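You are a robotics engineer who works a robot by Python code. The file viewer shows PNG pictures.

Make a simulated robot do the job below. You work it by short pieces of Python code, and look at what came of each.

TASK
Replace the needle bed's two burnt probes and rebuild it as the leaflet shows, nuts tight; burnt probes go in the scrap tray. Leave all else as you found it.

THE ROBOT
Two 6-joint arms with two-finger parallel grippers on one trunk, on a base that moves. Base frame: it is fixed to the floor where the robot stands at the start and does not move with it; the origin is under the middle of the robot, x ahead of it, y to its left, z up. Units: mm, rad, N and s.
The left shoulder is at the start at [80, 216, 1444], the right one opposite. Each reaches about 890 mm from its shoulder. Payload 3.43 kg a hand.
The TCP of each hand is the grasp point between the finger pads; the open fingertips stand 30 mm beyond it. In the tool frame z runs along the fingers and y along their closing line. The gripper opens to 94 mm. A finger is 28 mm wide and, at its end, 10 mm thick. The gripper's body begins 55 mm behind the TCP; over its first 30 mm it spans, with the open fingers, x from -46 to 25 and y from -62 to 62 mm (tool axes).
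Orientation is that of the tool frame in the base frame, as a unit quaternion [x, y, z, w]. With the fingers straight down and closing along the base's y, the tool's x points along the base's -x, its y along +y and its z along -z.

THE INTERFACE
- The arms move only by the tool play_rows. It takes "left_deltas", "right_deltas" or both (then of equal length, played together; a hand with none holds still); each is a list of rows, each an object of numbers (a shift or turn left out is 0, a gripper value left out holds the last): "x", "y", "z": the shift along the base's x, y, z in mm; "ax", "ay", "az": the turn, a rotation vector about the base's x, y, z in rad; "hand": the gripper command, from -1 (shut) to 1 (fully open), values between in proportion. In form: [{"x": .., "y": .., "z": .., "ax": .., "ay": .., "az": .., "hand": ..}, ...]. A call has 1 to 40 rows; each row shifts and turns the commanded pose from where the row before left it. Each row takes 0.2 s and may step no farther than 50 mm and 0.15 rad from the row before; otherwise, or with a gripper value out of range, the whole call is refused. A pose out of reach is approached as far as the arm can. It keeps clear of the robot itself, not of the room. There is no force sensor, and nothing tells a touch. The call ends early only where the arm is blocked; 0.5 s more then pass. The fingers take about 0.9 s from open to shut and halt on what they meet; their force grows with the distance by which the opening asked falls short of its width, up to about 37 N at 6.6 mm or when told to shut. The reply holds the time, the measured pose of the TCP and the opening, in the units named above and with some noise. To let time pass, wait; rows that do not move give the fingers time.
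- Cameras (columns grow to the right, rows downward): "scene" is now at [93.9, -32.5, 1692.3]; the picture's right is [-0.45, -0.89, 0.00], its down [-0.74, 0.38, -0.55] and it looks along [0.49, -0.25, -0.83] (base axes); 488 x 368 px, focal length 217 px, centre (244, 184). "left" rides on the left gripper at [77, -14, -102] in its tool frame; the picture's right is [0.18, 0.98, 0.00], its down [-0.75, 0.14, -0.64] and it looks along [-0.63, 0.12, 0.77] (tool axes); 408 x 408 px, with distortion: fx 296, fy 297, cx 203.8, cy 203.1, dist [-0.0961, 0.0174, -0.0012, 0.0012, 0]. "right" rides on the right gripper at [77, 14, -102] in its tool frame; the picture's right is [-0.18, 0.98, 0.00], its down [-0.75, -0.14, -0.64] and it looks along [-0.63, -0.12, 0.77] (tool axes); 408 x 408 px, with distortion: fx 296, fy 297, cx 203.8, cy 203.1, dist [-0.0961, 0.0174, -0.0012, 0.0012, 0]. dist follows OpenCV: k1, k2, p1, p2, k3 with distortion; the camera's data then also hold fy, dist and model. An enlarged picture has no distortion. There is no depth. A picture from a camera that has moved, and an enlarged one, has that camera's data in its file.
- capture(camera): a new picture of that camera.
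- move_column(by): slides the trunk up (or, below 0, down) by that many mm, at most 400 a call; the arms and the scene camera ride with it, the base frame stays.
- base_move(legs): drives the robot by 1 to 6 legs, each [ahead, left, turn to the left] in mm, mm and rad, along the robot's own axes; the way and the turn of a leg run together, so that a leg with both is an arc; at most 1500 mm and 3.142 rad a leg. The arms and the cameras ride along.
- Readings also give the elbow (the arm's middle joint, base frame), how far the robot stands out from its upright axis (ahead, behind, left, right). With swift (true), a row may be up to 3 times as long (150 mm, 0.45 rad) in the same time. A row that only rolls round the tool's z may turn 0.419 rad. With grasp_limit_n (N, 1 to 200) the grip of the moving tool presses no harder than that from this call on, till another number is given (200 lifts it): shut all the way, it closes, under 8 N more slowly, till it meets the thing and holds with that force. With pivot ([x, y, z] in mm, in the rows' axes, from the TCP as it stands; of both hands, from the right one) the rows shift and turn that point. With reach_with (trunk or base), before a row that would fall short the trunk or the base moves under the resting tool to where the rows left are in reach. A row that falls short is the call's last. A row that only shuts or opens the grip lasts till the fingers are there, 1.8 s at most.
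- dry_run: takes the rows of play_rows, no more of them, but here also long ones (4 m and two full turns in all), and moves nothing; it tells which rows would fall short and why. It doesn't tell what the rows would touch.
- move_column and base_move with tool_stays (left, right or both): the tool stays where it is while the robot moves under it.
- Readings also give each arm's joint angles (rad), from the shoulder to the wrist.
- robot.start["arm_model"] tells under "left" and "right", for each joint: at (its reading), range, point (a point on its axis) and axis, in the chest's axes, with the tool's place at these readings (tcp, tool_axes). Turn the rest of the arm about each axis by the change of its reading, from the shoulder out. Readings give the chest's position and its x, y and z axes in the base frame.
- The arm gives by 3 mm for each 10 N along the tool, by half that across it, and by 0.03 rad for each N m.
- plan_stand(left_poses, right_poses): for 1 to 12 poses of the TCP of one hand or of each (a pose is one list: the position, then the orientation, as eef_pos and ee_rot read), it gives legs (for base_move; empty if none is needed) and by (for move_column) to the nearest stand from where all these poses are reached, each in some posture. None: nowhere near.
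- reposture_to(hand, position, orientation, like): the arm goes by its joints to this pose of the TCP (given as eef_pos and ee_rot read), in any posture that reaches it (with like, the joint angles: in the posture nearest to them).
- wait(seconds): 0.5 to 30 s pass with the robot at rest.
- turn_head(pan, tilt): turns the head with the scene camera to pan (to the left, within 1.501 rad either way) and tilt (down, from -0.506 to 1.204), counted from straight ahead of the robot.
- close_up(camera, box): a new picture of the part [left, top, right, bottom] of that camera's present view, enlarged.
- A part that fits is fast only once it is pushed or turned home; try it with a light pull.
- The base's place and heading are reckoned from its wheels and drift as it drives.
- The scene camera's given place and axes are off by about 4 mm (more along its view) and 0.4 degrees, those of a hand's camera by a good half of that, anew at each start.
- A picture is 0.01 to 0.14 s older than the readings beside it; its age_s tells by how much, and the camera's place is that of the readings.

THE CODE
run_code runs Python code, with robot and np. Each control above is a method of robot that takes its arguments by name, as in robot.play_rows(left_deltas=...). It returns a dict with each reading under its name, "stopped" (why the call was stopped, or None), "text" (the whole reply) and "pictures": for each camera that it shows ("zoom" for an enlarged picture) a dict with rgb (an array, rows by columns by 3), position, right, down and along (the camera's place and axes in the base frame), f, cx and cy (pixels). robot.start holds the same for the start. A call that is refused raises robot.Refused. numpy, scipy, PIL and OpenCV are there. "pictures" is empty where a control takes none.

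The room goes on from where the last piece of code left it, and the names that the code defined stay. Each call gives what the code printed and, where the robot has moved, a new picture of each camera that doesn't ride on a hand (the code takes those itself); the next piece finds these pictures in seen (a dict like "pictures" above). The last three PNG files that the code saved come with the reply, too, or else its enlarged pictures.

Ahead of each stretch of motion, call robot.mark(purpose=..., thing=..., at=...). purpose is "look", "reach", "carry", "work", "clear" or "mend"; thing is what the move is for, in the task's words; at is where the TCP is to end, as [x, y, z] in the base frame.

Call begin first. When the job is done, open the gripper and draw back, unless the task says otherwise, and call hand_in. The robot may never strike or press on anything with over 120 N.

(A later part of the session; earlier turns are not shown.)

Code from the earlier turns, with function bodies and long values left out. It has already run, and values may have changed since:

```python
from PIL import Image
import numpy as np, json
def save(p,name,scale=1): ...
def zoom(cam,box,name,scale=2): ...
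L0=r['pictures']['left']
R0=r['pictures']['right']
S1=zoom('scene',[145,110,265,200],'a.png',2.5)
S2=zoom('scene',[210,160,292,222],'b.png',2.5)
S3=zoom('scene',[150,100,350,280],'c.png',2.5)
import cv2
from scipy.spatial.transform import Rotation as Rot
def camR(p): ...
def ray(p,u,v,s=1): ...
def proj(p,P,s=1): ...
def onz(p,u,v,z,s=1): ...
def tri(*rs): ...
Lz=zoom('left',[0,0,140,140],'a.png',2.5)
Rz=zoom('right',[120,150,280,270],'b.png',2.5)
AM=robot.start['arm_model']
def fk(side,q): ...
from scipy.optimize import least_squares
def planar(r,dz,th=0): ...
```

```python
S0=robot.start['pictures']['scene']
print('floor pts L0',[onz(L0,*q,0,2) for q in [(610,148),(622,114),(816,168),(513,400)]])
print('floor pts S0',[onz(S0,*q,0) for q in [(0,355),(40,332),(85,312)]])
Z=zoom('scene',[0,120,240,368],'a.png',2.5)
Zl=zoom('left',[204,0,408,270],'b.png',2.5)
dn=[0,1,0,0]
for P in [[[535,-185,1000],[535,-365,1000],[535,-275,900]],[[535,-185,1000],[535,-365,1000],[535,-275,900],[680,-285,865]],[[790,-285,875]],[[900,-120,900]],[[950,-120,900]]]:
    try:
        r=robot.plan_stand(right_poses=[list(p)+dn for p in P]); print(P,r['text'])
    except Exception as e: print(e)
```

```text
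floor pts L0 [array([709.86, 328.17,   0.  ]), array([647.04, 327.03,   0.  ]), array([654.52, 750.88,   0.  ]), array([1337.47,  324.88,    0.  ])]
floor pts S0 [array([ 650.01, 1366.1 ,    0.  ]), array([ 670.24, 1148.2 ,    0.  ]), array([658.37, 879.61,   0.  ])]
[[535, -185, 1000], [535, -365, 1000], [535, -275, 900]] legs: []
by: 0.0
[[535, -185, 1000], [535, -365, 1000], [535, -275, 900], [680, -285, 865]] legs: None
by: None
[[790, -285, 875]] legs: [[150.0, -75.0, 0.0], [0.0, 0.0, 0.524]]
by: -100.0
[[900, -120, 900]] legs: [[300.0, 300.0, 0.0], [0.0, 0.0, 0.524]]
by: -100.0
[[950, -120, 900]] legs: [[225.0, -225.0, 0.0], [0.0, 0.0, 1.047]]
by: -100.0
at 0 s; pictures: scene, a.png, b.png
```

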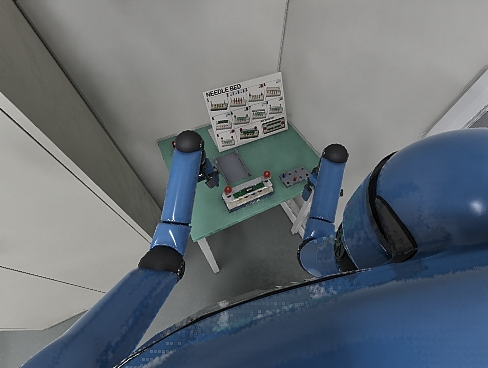

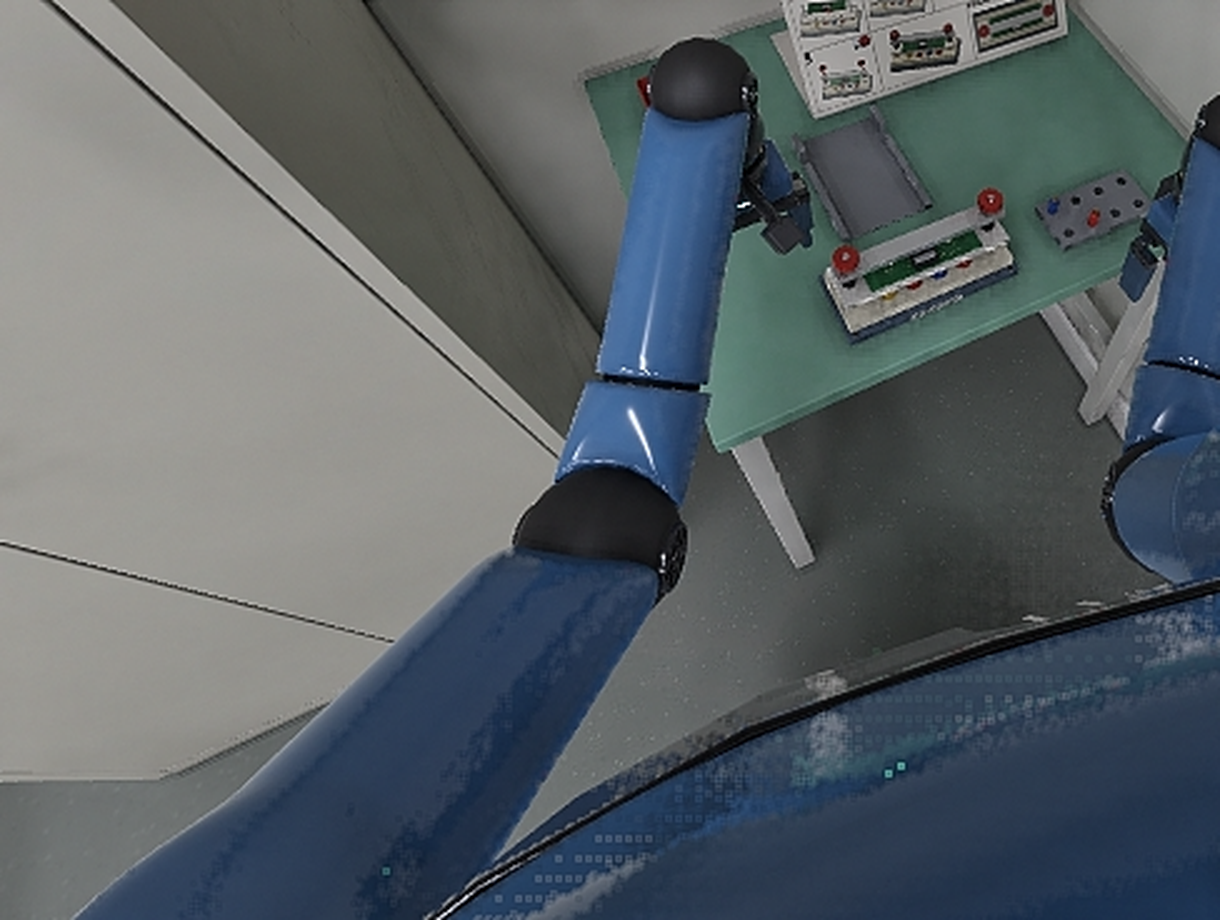

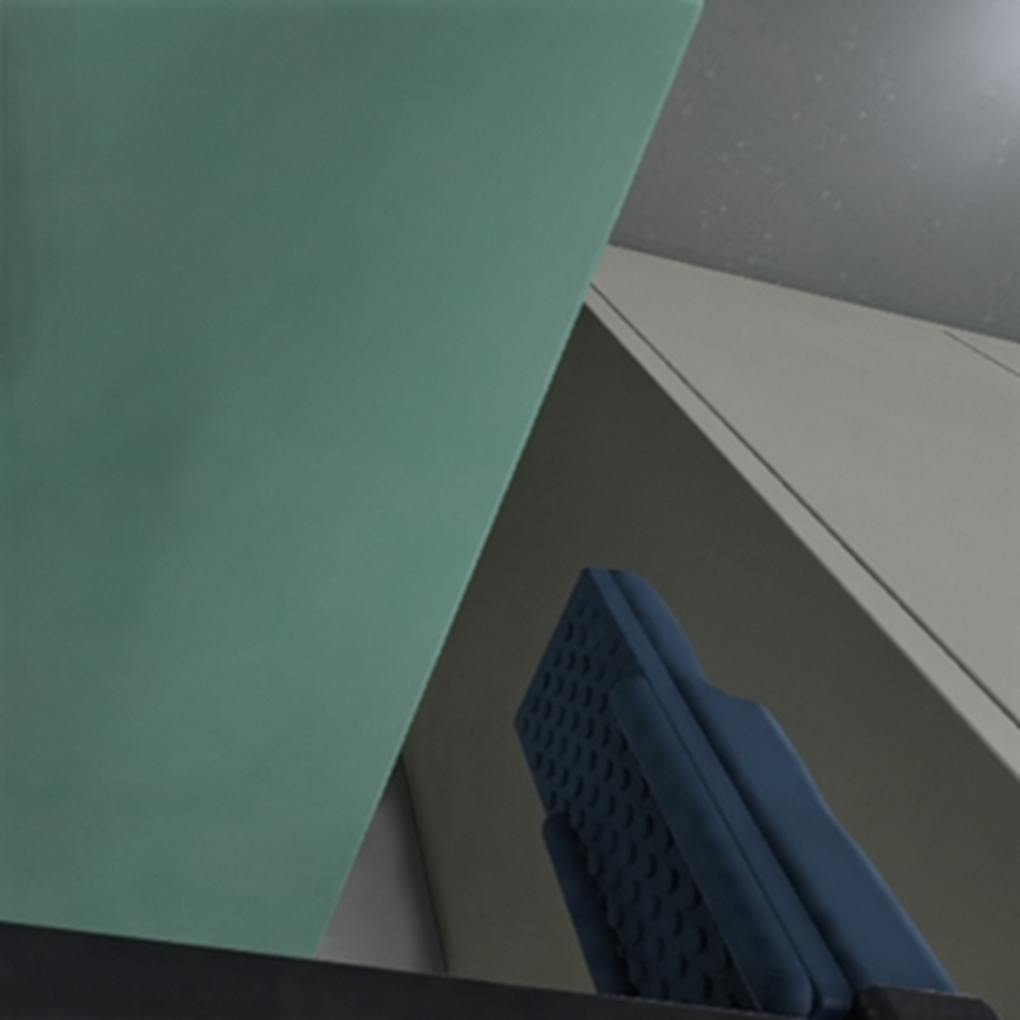

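```python
print([onz(R0,u,0,0,2) for u in (400,600,815)], [onz(R0,u,0,250,2) for u in (400,600,815)])
RD=Rot.from_quat([0,1,0,0])
def yawR(a): return Rot.from_rotvec([0,0,a])*RD
cmd={'left':[np.array([536.5,-95.2,1050.3]),RD],'right':[np.array([368.7,-501.1,961.6]),RD]}
last=robot.start
def mkrows(p0,R0_,p1,R1,step=40,astep=0.13,hand=None,n=None,ease=True,rv=None):
    d=np.array(p1,float)-p0
    if rv is None: rv=(R1*R0_.inv()).as_rotvec()
    rv=np.array(rv,float)
    if n is None:
        n=int(max(1,np.ceil(max(np.linalg.norm(d)/step,np.linalg.norm(rv)/astep))))
        if ease and n>=3: n+=1
    w=np.ones(n)
    if ease and n>=4: w[0]=w[-1]=0.5
    w/=w.sum()
    rows=[dict(x=float(d[0]*k),y=float(d[1]*k),z=float(d[2]*k),ax=float(rv[0]*k),ay=float(rv[1]*k),az=float(rv[2]*k)) for k in w]
    if hand is not None: rows[0]['hand']=float(hand)
    return rows
Rpark=Rot.from_rotvec([-1.35,0,0])*RD
rows=mkrows(*cmd['left'],[310,40,930],Rpark)
r=robot.dry_run(left_deltas=rows); print(len(rows),r['text'])
```

```text
[array([ 366.72, -513.78,    0.  ]), array([ 418.66, -210.6 ,    0.  ]), array([465.78, 129.81,   0.  ])] [array([ 348.76, -507.41,  250.  ]), array([ 388.48, -275.57,  250.  ]), array([424.52, -15.25, 250.  ])]
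12 every row is in reach
at 0 s; pictures: scene
```

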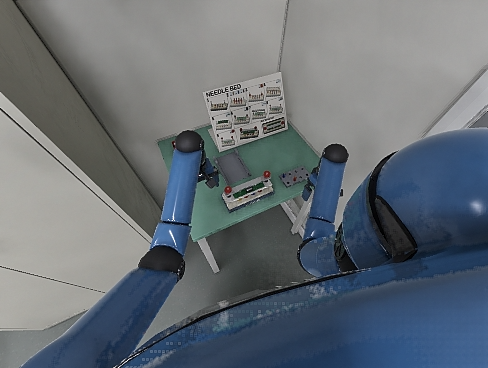

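```python
def show(r,side='right'):
    print('t',r['t'],'stopped',r['stopped'],side,'pos',np.array(r[side+'_eef_pos']),'rot',np.round(r[side+'_ee_rot'],4).tolist(),'gap',r[side+'_finger_gap'],'q',np.round(r[side+'_joint angles'],3).tolist(),'chest',np.array(r['chest position']))
def play(side,rows,**kw):
    global last
    r=robot.play_rows(**{side+'_deltas':rows},**kw); last=r
    for w in rows:
        cmd[side][0]=cmd[side][0]+np.array([w.get('x',0),w.get('y',0),w.get('z',0)])
        cmd[side][1]=Rot.from_rotvec([w.get('ax',0),w.get('ay',0),w.get('az',0)])*cmd[side][1]
    show(r,side)
    e=(Rot.from_quat(r[side+'_ee_rot'])*cmd[side][1].inv()).as_rotvec()
    print('   err',np.array(r[side+'_eef_pos'])-cmd[side][0],np.round(e,4).tolist())
    if r['stopped']: print(r['text'])
    return r
robot.mark(purpose='clear',thing='left hand away from the needle bed',at=[310,40,930])
r=play('left',rows); print(r['text']); print(r['pictures'].keys())
S4=zoom('scene',[145,110,265,200],'a.png',2.5)
r=robot.capture(camera='left'); L1=r['pictures']['left']; save(L1,'b.png',2)
```

```text
t 2.9 stopped None left pos [308.   40.3 930.5] rot [0.0, 0.78, -0.626, 0.001] gap 93.8 q [0.11, -0.295, 0.0, 1.628, 1.333, -1.621, -0.258] chest [   1.1   -0.4 1443.4]
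   err [-2.   0.3  0.5] [-0.0026, -0.0016, 0.0012]
t: 2.9
left_eef_pos: [308.0, 40.3, 930.5]
left_ee_rot: [0.0, 0.78, -0.626, 0.001]
left_finger_gap: 93.8
left_joint angles: [0.11, -0.295, 0.0, 1.628, 1.333, -1.621, -0.258]
left_elbow: [11.8, 205.1, 1085.8]
right_eef_pos: [368.9, -501.1, 961.3]
right_ee_rot: [0.0, 1.0, 0.0, 0.0]
right_finger_gap: 94.0
right_joint angles: [0.78, 0.162, 0.0, 1.758, 0.0, -1.92, -0.78]
right_elbow: [148.8, -282.7, 1093.7]
left joints allow a turn about the tool's z of: [2.618, -3.142]
trunk travel left (down, up): [-775.0, 65.0]
robot x, y, heading: [-5.8, 0.4, 0.0]
stands out: [423.0, 332.0, 304.0, 564.0]
chest position: [1.1, -0.4, 1443.4]
chest axes: [[1.0, 0.0, -0.0003], [0.0, 1.0, 0.0001], [0.0003, -0.0001, 1.0]]
head pan, tilt: [-0.469, 0.984]
dict_keys([])
at 3 s; pictures: scene, a.png, b.png
```

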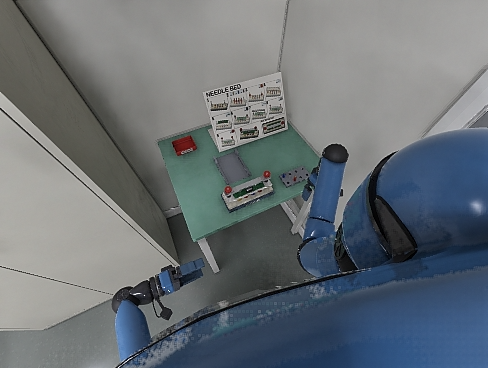

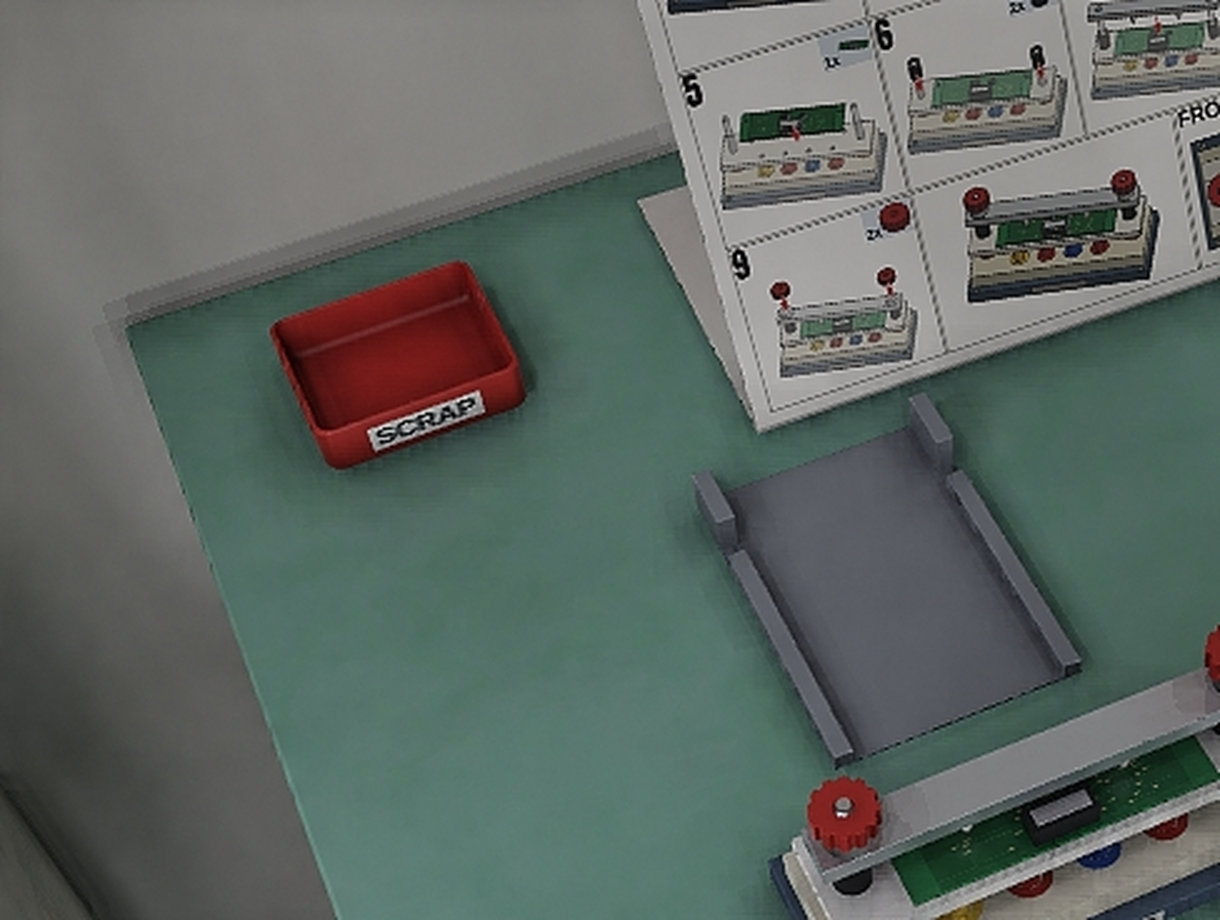

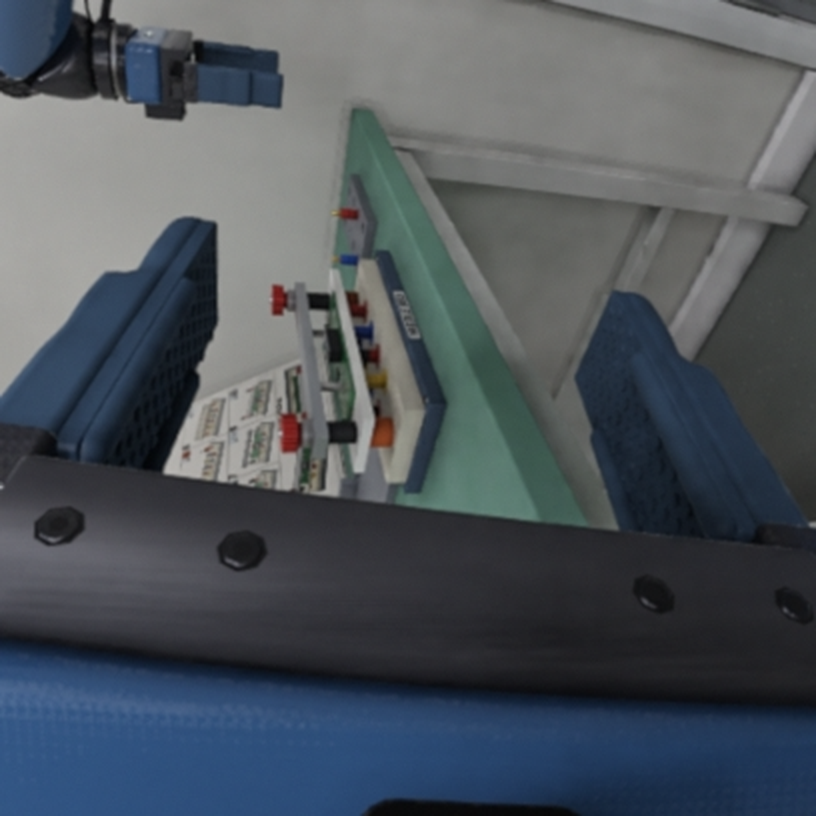

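```python
def rotsave(p,name,s=2.5):
    im=Image.fromarray(p['rgb']).resize((int(p['rgb'].shape[1]*s),int(p['rgb'].shape[0]*s)),Image.LANCZOS); im.save(name)
La=zoom('left',[132,175,212,255],'a.png',2.5)
Lb=zoom('left',[128,120,208,200],'b.png',2.5)
Lc=zoom('left',[140,75,210,145],'c.png',2.5)
print('tray',[onz(S4,*q,855,2.5) for q in [(270,325),(465,259),(320,438),(519,368)]], [onz(S4,*q,825,2.5) for q in [(335,470),(526,402)]])
```

```text
tray [array([1004.22,  -62.93,  855.  ]), array([1004.41, -169.93,  855.  ]), array([916.45, -62.74, 855.  ]), array([ 916.37, -168.43,  855.  ])] [array([921.2 , -64.16, 825.  ]), array([ 921.12, -168.21,  825.  ])]
at 3 s; pictures: a.png, b.png, c.png
```

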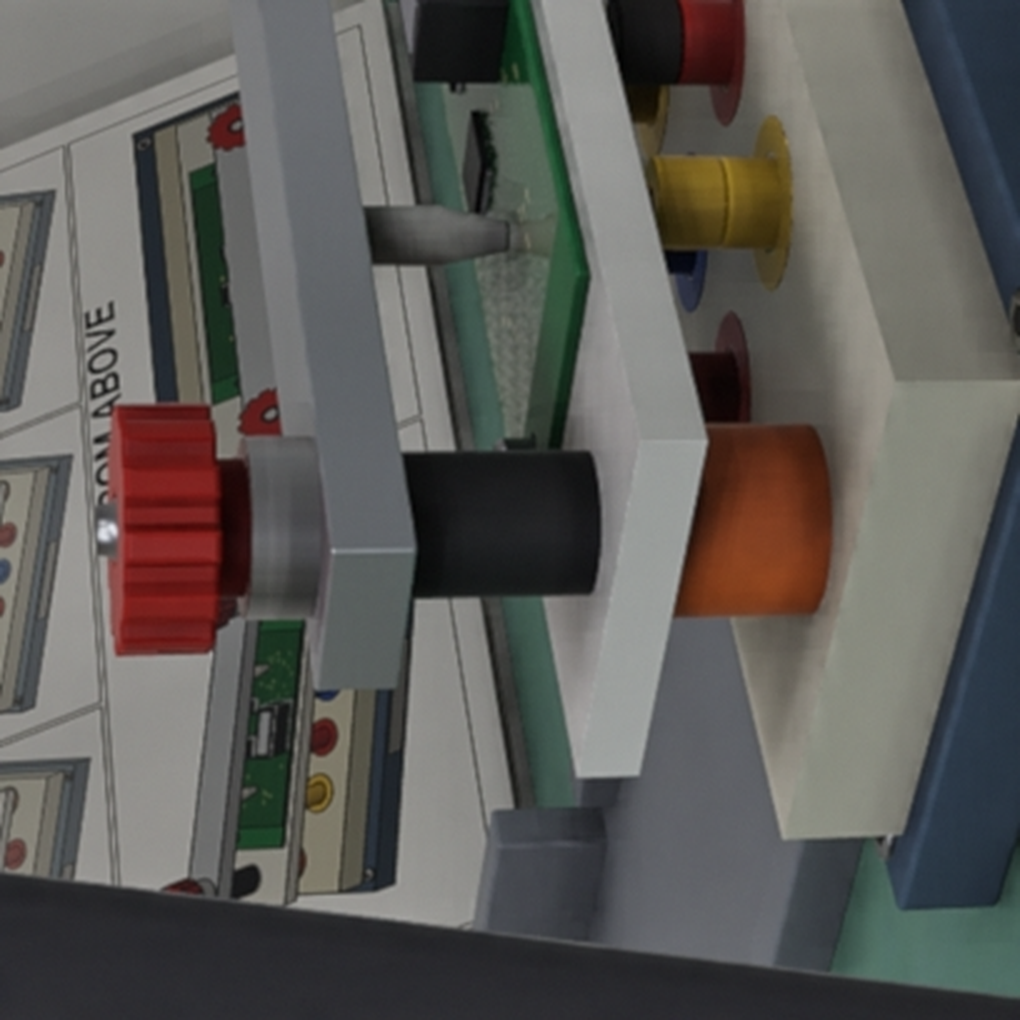

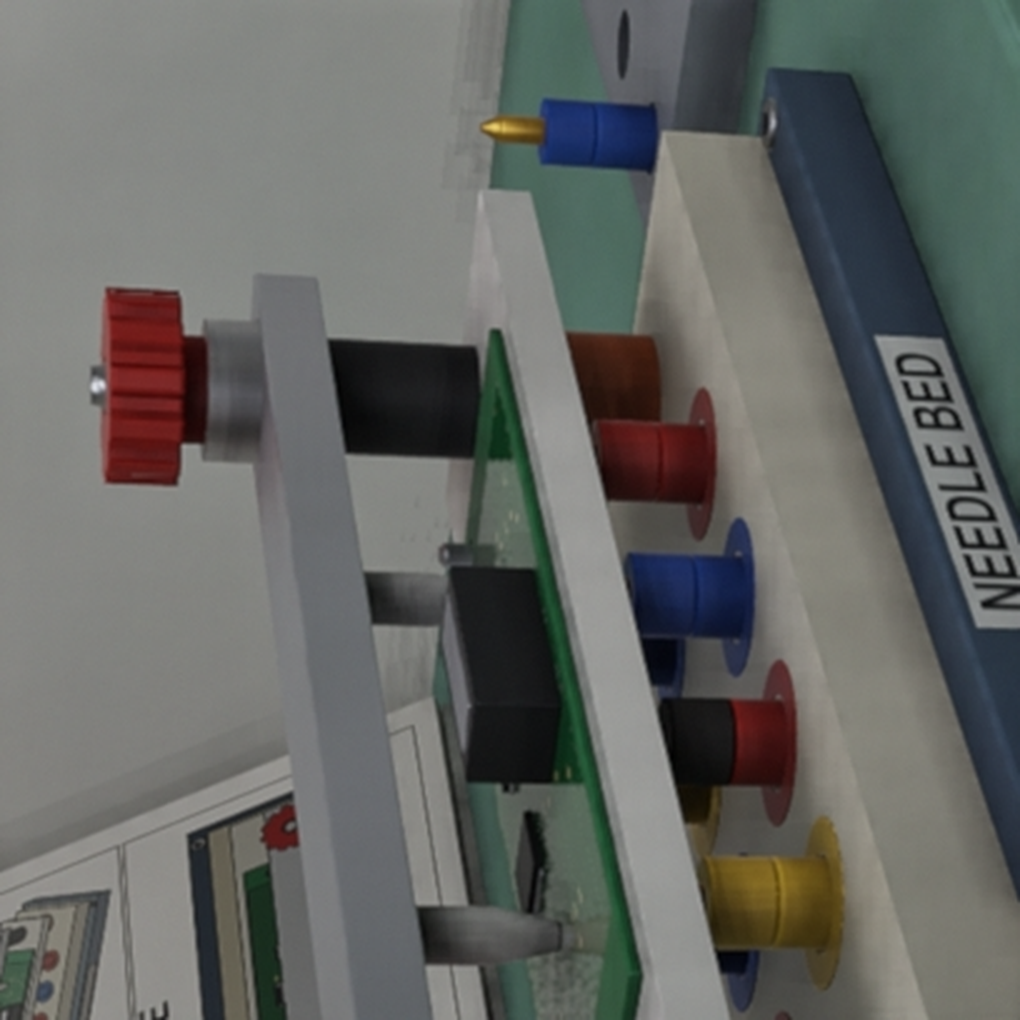

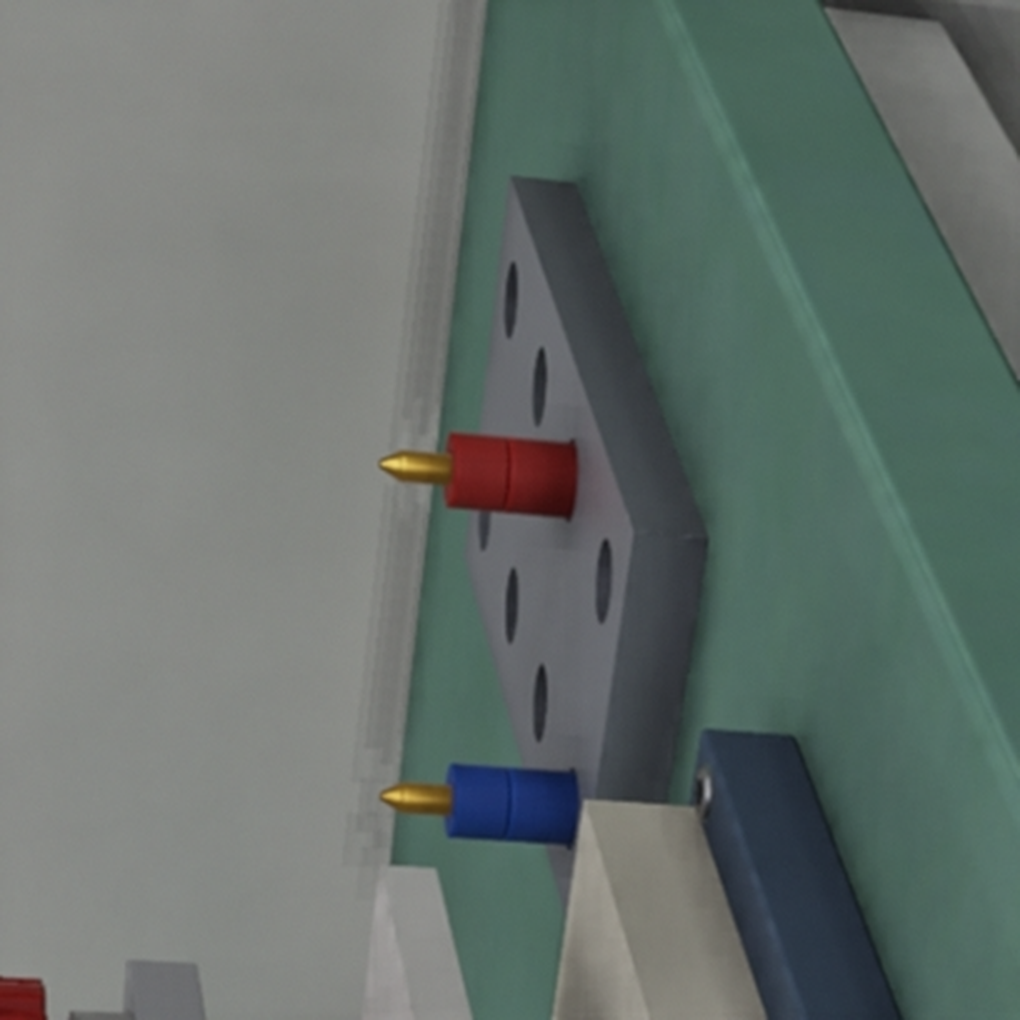

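```python
def T(name,*obs):
    X,e=tri(*[ray(p,u,v,2.5) for p,u,v in obs]); print(name,X,e); return X
sL=T('studL',(La,97,529),(Lz,534,650))
T('studL s',(La,97,529),(S2,267,429))
sR=T('studR s',(Lb,91,385),(S2,848,196))
T('bar corner',(La,330,551),(Lz,743,507))
T('bar far corner',(La,313,686),(Lz,748,702))
T('plate corner',(La,640,440),(Lz,820,291))
T('plate far corner',(La,577,776),(Lz,816,741))
T('cream corner',(La,893,381),(Lz,893,160))
T('pcb corner',(La,578,271),(Lz,535,264))
T('plate R',(Lb,482,190),(S2,924,362))
T('bar R',(Lb,256,273),(S2,906,256))
T('blue tip',(Lb,480,128),(S2,1109,187))
T('red tip',(Lc,378,464),(Rz,577,717))
T('holder corner',(Lc,634,531),(Rz,873,466))
T('holder corner b',(Lc,707,538),(Rz,863,425))
T('holder hole',(Lc,604,581),(Rz,783,550))
def hz(p,u,v,xy,s=2.5):
    o,d=ray(p,u,v,s); t=(np.array(xy[:2])-o[:2])@d[:2]/(d[:2]@d[:2]); return o+t*d
for n,(a,b) in dict(nuttop=((113,406),(116,654)),nutbot=((209,405),(212,653)),neck=((243,460),(243,598)),wtop=((243,438),(244,618)),wbot=((312,437),(312,618)),blackbot=((588,451),(590,594)),orangebot=((811,425),(812,613))).items():
    A=hz(La,*a,sL);B=hz(La,*b,sL); print(n,(A+B)/2,np.linalg.norm(A-B))
print('bar bottom',hz(La,414,549,[524.3,-169.3]),'top',hz(La,330,551,[524.3,-169.3]))
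print('plate bottom',hz(La,705,440,[510.7,-171]),'top',hz(La,640,440,[510.7,-171]))
print('blue base',hz(La,897,908,[581,-165]),hz(La,998,906,[581,-165]))
```

```text
studL [ 545.72 -193.33  935.19] [0.21 0.21]
studL s [ 547.49 -191.11  936.01] [2.72 2.72]
studR s [ 543.39 -375.02  935.68] [3.06 3.06]
bar corner [ 534.04 -176.87  910.1 ] [0.25 0.25]
bar far corner [ 557.31 -177.42  910.14] [0.06 0.06]
plate corner [ 516.55 -176.02  875.98] [0.02 0.02]
plate far corner [ 575.33 -177.84  875.62] [0.05 0.05]
cream corner [ 504.88 -172.89  848.45] [0. 0.]
pcb corner [ 519.82 -210.55  877.68] [0.13 0.13]
plate R [ 514.36 -390.71  876.1 ] [3.12 3.12]
bar R [ 531.42 -390.7   910.16] [3.29 3.29]
blue tip [ 552.26 -484.63  861.64] [3.57 3.57]
red tip [ 507.75 -520.53  861.12] [0.15 0.15]
holder corner [ 492.38 -468.18  829.13] [0.2 0.2]
holder corner b [ 492.7  -468.35  817.68] [0.02 0.02]
holder hole [ 508.16 -484.49  829.11] [0.14 0.14]
nuttop [ 545.63 -192.74  933.18] 29.56921472518883
nutbot [ 545.67 -192.7   921.87] 29.77853809323386
neck [ 545.95 -192.89  917.97] 16.619523854647323
wtop [ 545.79 -192.9   917.92] 21.675172056524627
wbot [ 545.83 -192.85  909.71] 21.905337565050118
blackbot [ 545.83 -192.98  875.61] 17.678827695120443
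orangebot [ 545.72 -192.9   847.2 ] 23.633854649549093
bar bottom [ 525.67 -167.97  902.18] top [ 525.72 -167.93  911.68]
plate bottom [ 511.45 -170.31  870.06] top [ 511.4  -170.36  877.61]
blue base [ 584.09 -161.33  835.71] [ 584.3  -161.08  822.28]
at 3 s; pictures: none, as the robot has not moved
```

```python
Zf=zoom('scene',[170,230,330,330],'a.png',2.5)
for x in (250,300,350,400,450,490):
    print(x,[proj(Zf,[x,y,0],2.5).round().tolist() for y in (100,0,-100,-200)])
```

```text
250 [[350.0, 719.0], [453.0, 660.0], [553.0, 603.0], [650.0, 548.0]]
300 [[328.0, 661.0], [430.0, 604.0], [529.0, 549.0], [625.0, 495.0]]
350 [[307.0, 605.0], [408.0, 549.0], [505.0, 496.0], [600.0, 444.0]]
400 [[287.0, 550.0], [386.0, 497.0], [483.0, 445.0], [576.0, 395.0]]
450 [[267.0, 498.0], [365.0, 446.0], [460.0, 396.0], [553.0, 347.0]]
490 [[252.0, 457.0], [349.0, 406.0], [443.0, 357.0], [535.0, 310.0]]
at 3 s; pictures: a.png
```

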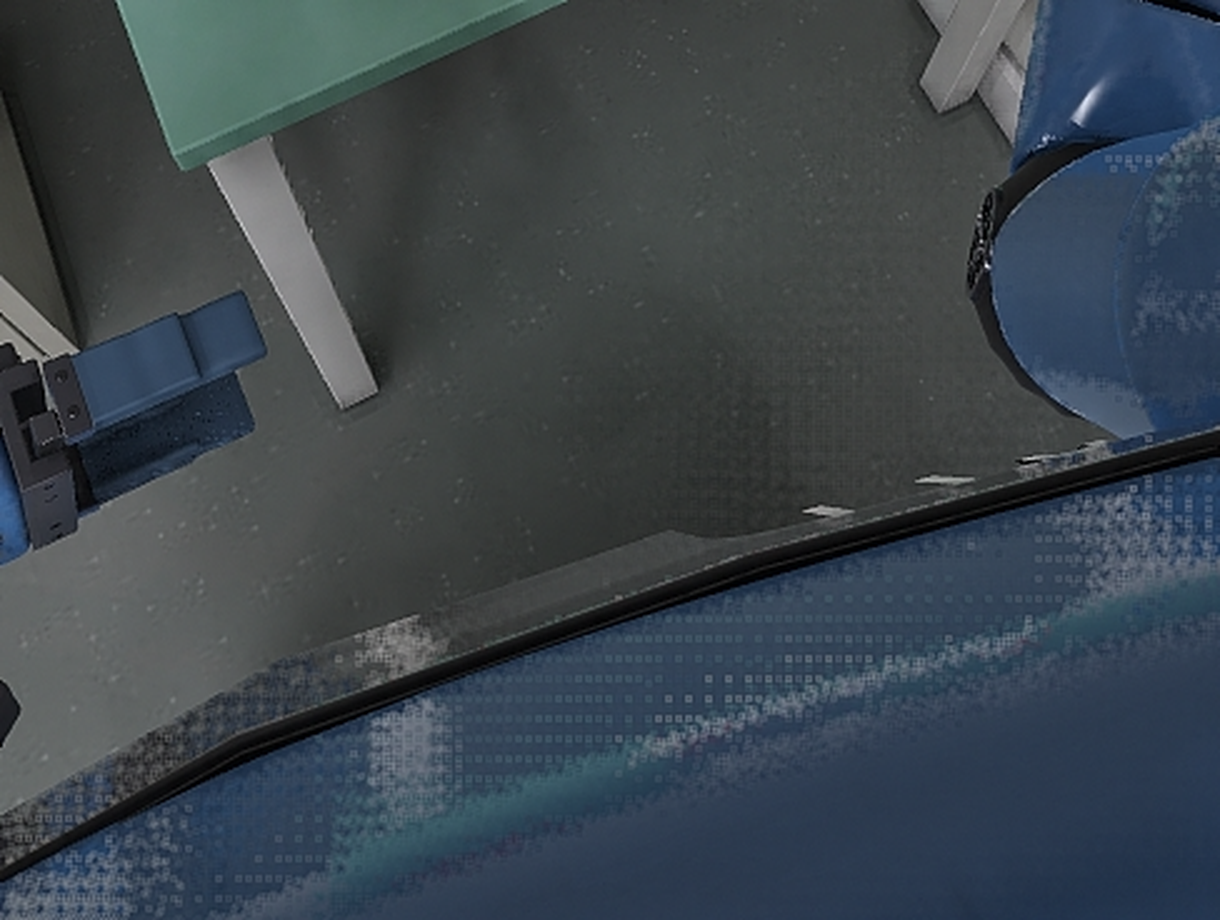

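```python
robot.mark(purpose='reach',thing='needle bed',at=[544,-501,961])
r=robot.base_move(legs=[[175,0,0]]); last=r; print(r['text'])
R1=robot.capture(camera='right')['pictures']['right']; save(R1,'a.png',2)
L2=robot.capture(camera='left')['pictures']['left']; save(L2,'b.png',2)
```

```text
t: 5.5
left_eef_pos: [489.3, 40.6, 930.0]
left_ee_rot: [-0.003, 0.781, -0.625, 0.002]
left_finger_gap: 93.8
left_joint angles: [0.106, -0.297, 0.0, 1.63, 1.332, -1.618, -0.255]
left_elbow: [189.4, 207.0, 1086.1]
right_eef_pos: [551.0, -499.9, 960.3]
right_ee_rot: [-0.002, 1.0, 0.0, -0.001]
right_finger_gap: 94.0
right_joint angles: [0.78, 0.162, 0.0, 1.758, 0.0, -1.92, -0.78]
right_elbow: [327.6, -281.7, 1093.3]
trunk travel left (down, up): [-775.0, 65.0]
robot x, y, heading: [180.5, -2.1, 0.01]
stands out: [424.0, 338.0, 304.0, 564.0]
chest position: [181.2, 0.3, 1443.1]
chest axes: [[1.0, 0.0043, -0.0012], [-0.0043, 1.0, 0.0001], [0.0012, -0.0001, 1.0]]
head pan, tilt: [-0.469, 0.984]
at 5 s; pictures: scene, a.png, b.png
```

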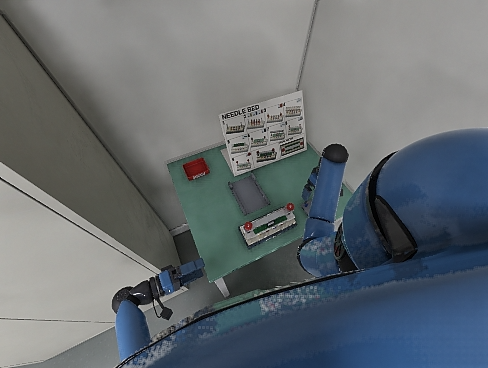

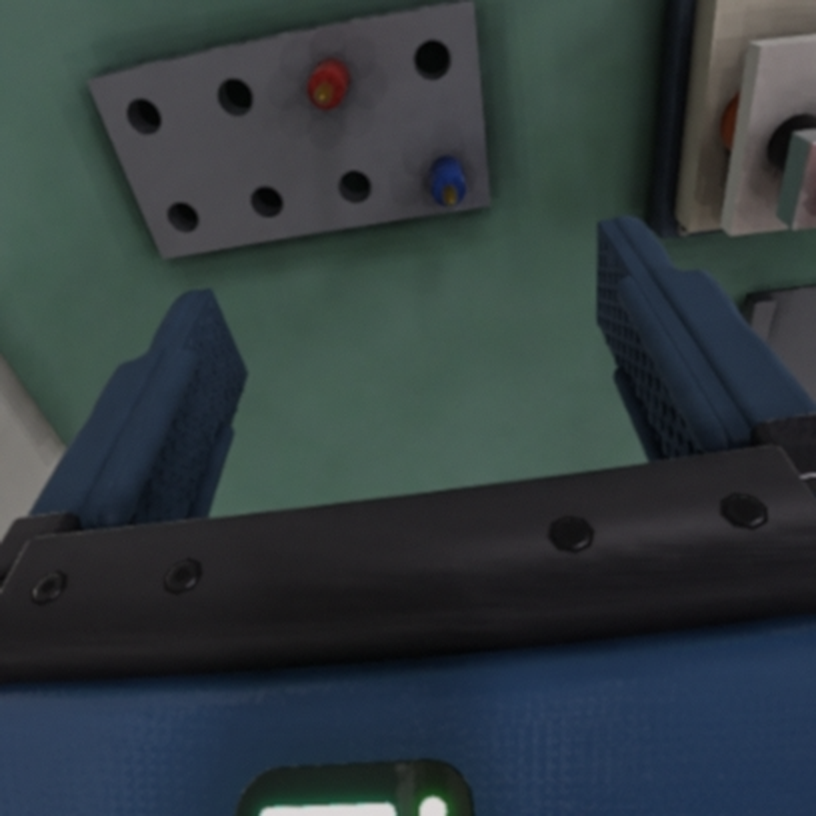

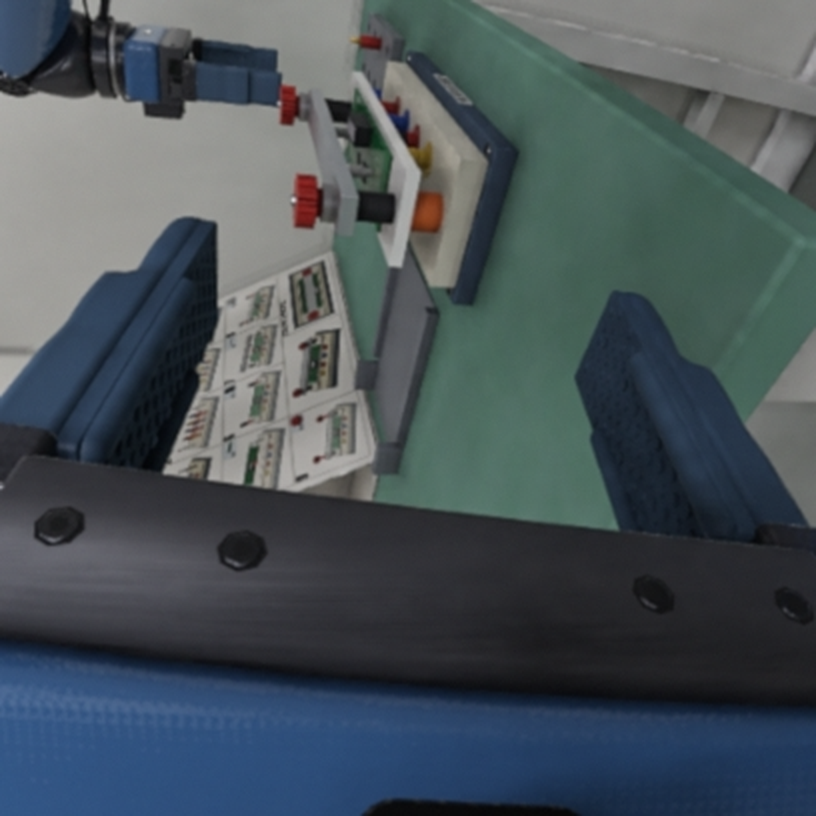

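```python
Ld=zoom('left',[125,15,245,135],'a.png',2.5)
Le=zoom('left',[150,120,270,240],'b.png',2.5)
Rb=zoom('right',[130,0,260,130],'c.png',2.5)
r=robot.wait(seconds=0.5) if False else None
```

```text
at 5 s; pictures: a.png, b.png, c.png
```

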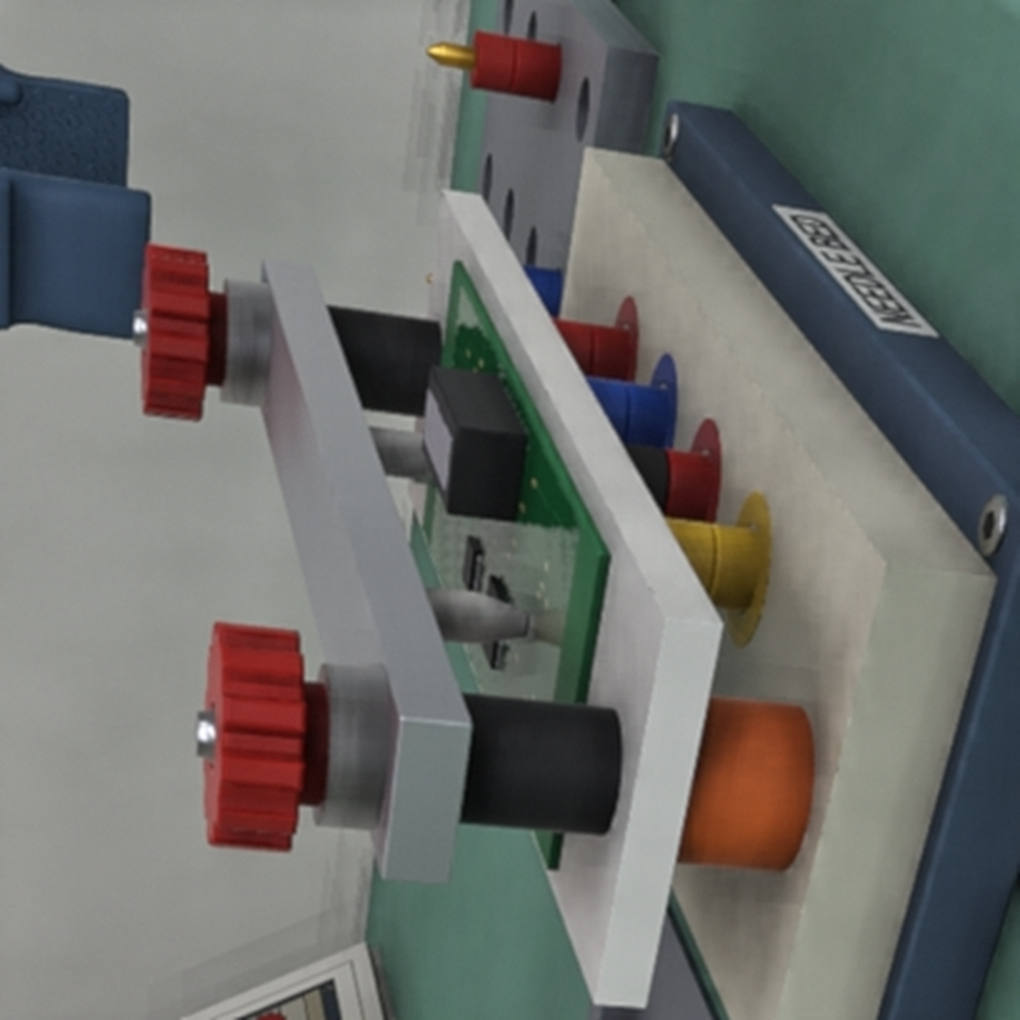

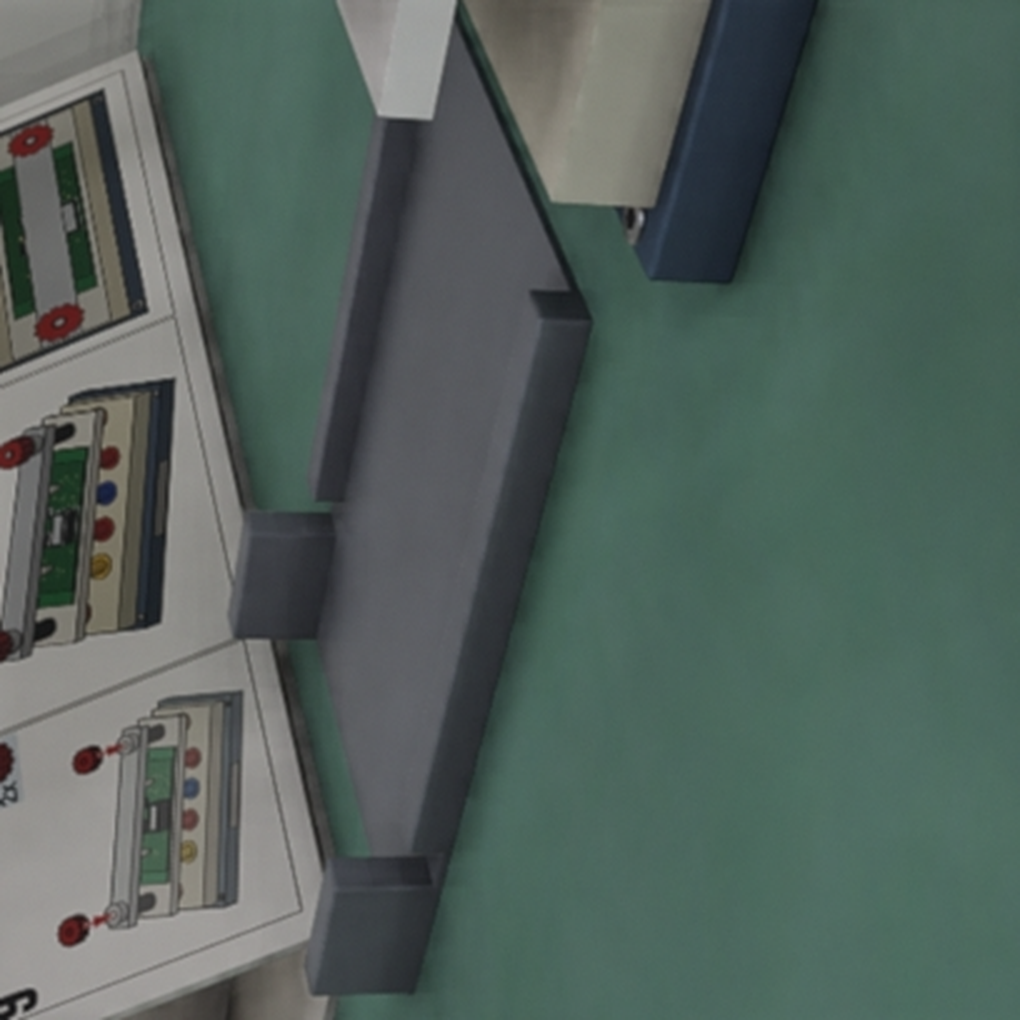

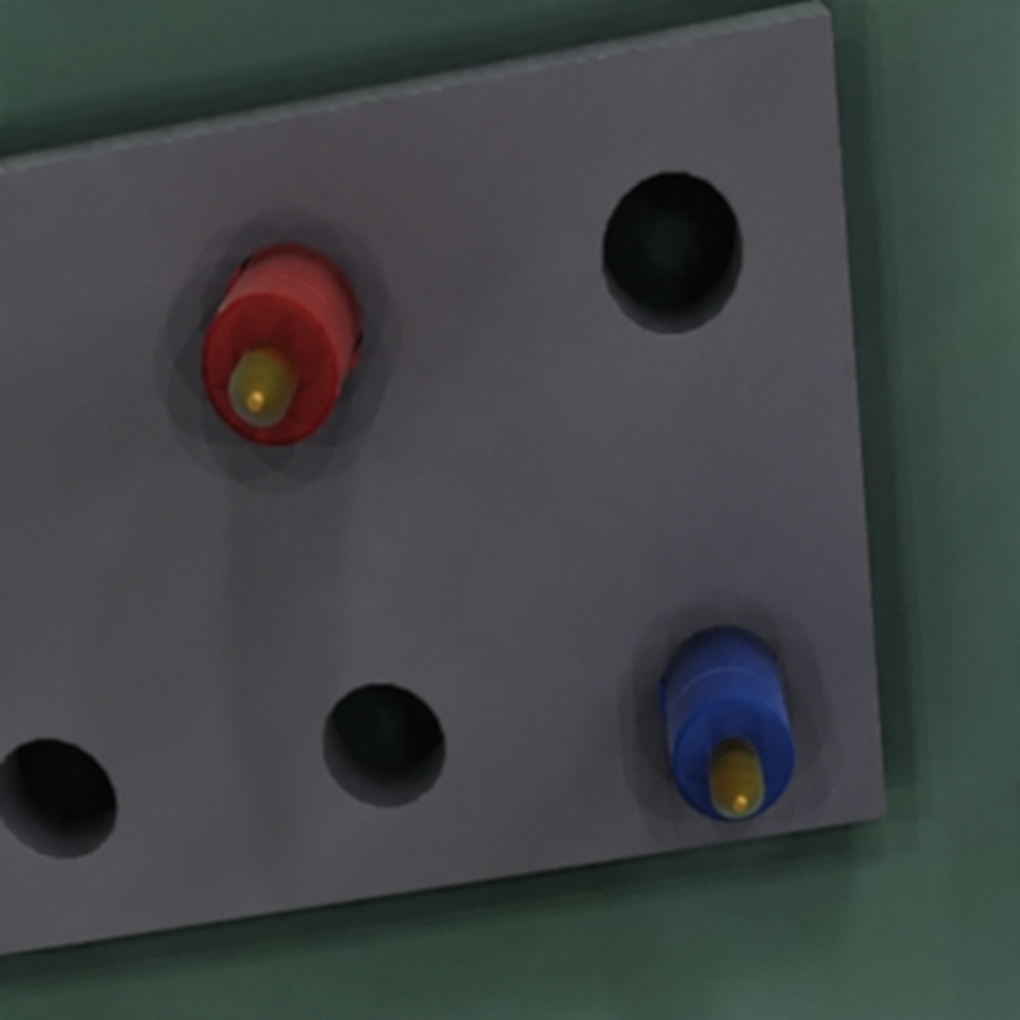

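```python
T('red tip',(Ld,427,54),(Rb,254,404))
T('holder corner',(Ld,612,47),(Rb,830,11))
T('holder hole',(Ld,583,109),(Rb,672,253))
T('plate R corner far',(Ld,428,330),(Rb,672,253)) if False else None
print('hole on z',onz(Rb,672,253,829.1,2.5),onz(Rb,384,745,829.1,2.5),onz(Rb,57,798,829.1,2.5))
T('studL',(Ld,197,733),(La,97,529))
T('studR',(Ld,134,327),(Lb,91,385))
T('plate corner',(Ld,666,616),(La,640,440))
T('plate R',(Ld,444,190),(Lb,482,190))
print(onz(Ld,666,616,875.8,2.5),onz(Ld,596,1004,875.8,2.5),onz(Ld,444,190,875.8,2.5))
print('rest',onz(Le,592,321,817.7,2.5),onz(Le,414,994,817.7,2.5))
a=onz(Le,592,321,817.7,2.5); print('low rail top',hz(Le,542,319,a))
b=onz(Le,414,994,817.7,2.5); print('high rail top',hz(Le,312,993,b))
print([onz(Le,*q,hz(Le,312,993,b)[2],2.5) for q in [(332,886),(329,856),(251,535),(233,637),(245,512)]])
print([onz(Le,*q,hz(Le,542,319,a)[2],2.5) for q in [(542,319),(529,290),(316,500),(412,855)]])
print('right plate far corner from R1',onz(R1,726,234,875.8,2),onz(R1,760,44,875.8,2))
Sc=zoom('scene',[225,170,310,250],'a.png',2.5)
```

```text
red tip [ 510.13 -520.88  862.23] [0.53 0.53]
holder corner [ 494.79 -468.35  829.88] [0.23 0.23]
holder hole [ 510.28 -484.76  830.77] [0.18 0.18]
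hole on z [ 510.36 -484.77  829.1 ] [ 549.85 -521.95  829.1 ] [ 549.04 -558.17  829.1 ]
studL [ 548.39 -195.9   935.89] [0.95 0.95]
studR [ 544.48 -382.56  935.43] [0.96 0.96]
plate corner [ 518.84 -178.73  876.1 ] [0.87 0.87]
plate R [ 514.9  -398.25  874.95] [0.76 0.76]
[ 520.18 -182.89  875.8 ] [ 579.08 -182.01  875.8 ] [ 514.79 -397.8   875.8 ]
rest [ 638.99 -224.34  817.7 ] [ 819.72 -225.89  817.7 ]
low rail top [ 639.02 -224.32  827.17]
high rail top [ 819.02 -226.67  841.34]
[array([ 787.35, -229.  ,  841.34]), array([ 784.41, -235.22,  841.34]), array([ 782.53, -346.61,  841.34]), array([ 816.32, -347.41,  841.34]), array([ 782.69, -356.26,  841.34])]
[array([ 639.02, -224.32,  827.17]), array([ 639.16, -234.1 ,  827.17]), array([ 769.51, -344.24,  827.17]), array([ 772.85, -223.49,  827.17])]
right plate far corner from R1 [ 570.87 -395.08  875.8 ] [ 512.88 -392.65  875.8 ]
at 5 s; pictures: a.png
```

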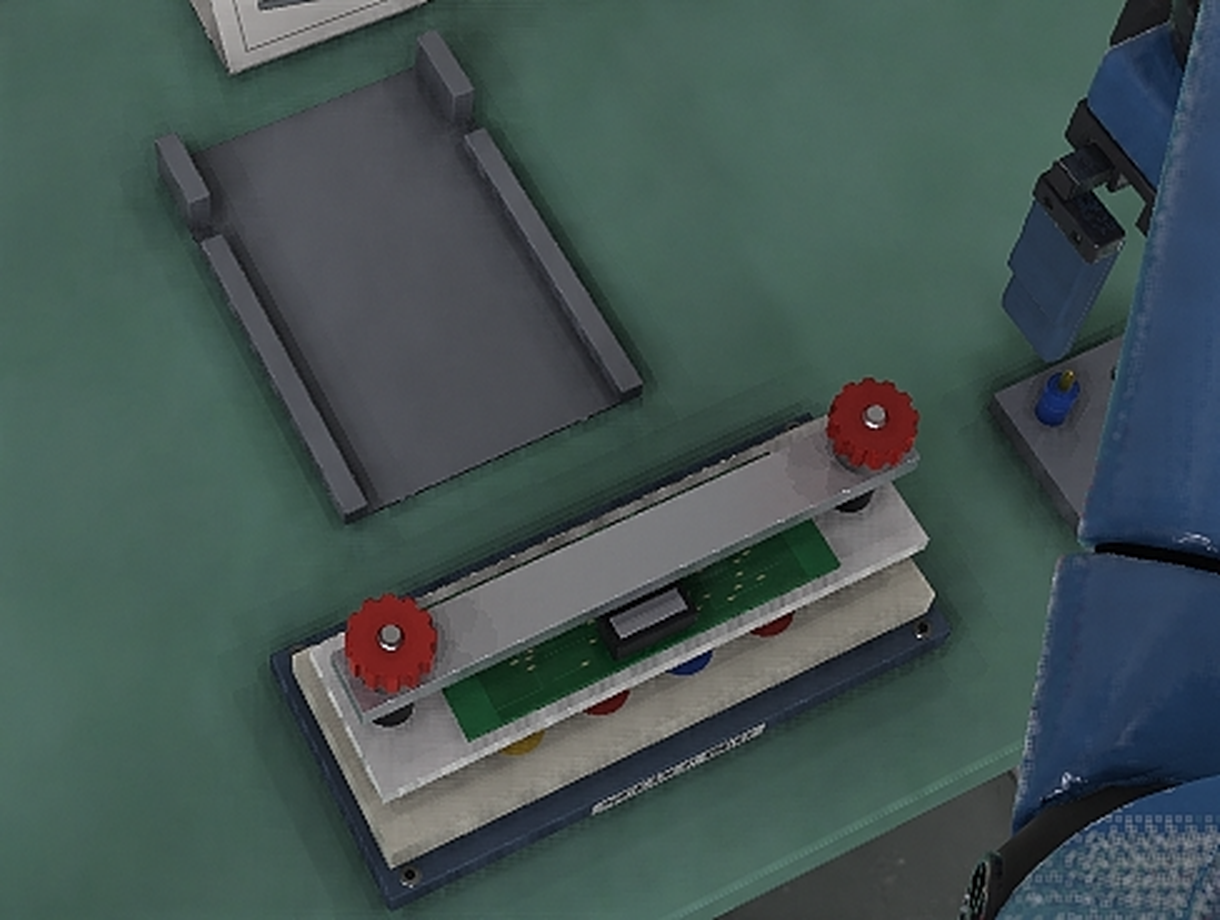

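```python
rs=[robot.capture(camera='right') for _ in range(6)]
print(rs[0].keys())
for r in rs: print(r.get('right_eef_pos'),r.get('right_ee_rot'),r['pictures']['right']['position'],r['pictures']['right']['along'].tolist())
cmd['right']=[np.array(last['right_eef_pos'],float),Rot.from_quat(last['right_ee_rot'])]
cmd['left']=[np.array(last['left_eef_pos'],float),Rot.from_quat(last['left_ee_rot'])]
p0,Q0=cmd['right']
rows=mkrows(p0,Q0,[543,-400,985],yawR(-1.2))+mkrows(np.array([543,-400,985.]),yawR(-1.2),[542.6,-377.4,980],yawR(-3.3),astep=0.14)
print(robot.dry_run(right_deltas=rows)['text'])
rows=[dict(x=-8.4,y=122.5,z=-9,az=-3.0),dict(az=-0.3),dict(az=2.8),dict(az=2.8)]
print(robot.dry_run(right_deltas=rows)['text'])
```

```text
dict_keys(['stopped', 'text', 'taken', 'pictures'])
None None [ 473.2 -486.8 1061.9] [0.6308, -0.1145, -0.7674]
None None [ 473.2 -486.8 1061.9] [0.6308, -0.1145, -0.7674]
None None [ 473.2 -486.8 1061.9] [0.6308, -0.1145, -0.7674]
None None [ 473.2 -486.8 1061.9] [0.6308, -0.1145, -0.7674]
None None [ 473.2 -486.8 1061.9] [0.6308, -0.1145, -0.7674]
None None [ 473.2 -486.8 1061.9] [0.6308, -0.1145, -0.7674]
right hand would fall short: row 10 (row 10: joint 5 at its end (1 is at the shoulder); short by 6.0 mm and 0.052 rad; the last pose is in reach with the trunk moved by 50.0 mm; with reach_with the robot looks for a place from which the rows are in reach)
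every row is in reach
at 5 s; pictures: scene
```

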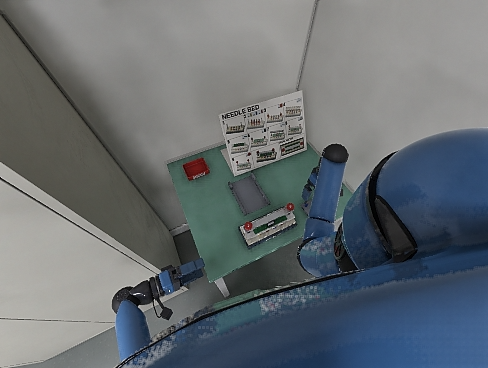

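```python
for r_ in (260,290,325,360,400,450,500,545):
    ok=[dz for dz in range(-720,-400,4) if planar(r_,dz) is not None]
    print(r_,ok[0],ok[-1])
for th in (0.6,0.8,1.0):
    rr=695-30*np.sin(th); ok=[dz for dz in range(-720,-400,4) if planar(rr,dz,th) is not None]
    print(th,'max chest for fingertip z 850:',850+30*np.cos(th)-ok[0] if ok else None)
```

```text
260 -720 -468
290 -720 -468
325 -720 -468
360 -720 -464
400 -720 -456
450 -720 -440
500 -672 -412
545 -616 -404
0.6 max chest for fingertip z 850: 1430.7600684472905
0.8 max chest for fingertip z 850: 1446.901201280415
1.0 max chest for fingertip z 850: 1446.209069176044
at 5 s; pictures: none, as the robot has not moved
```

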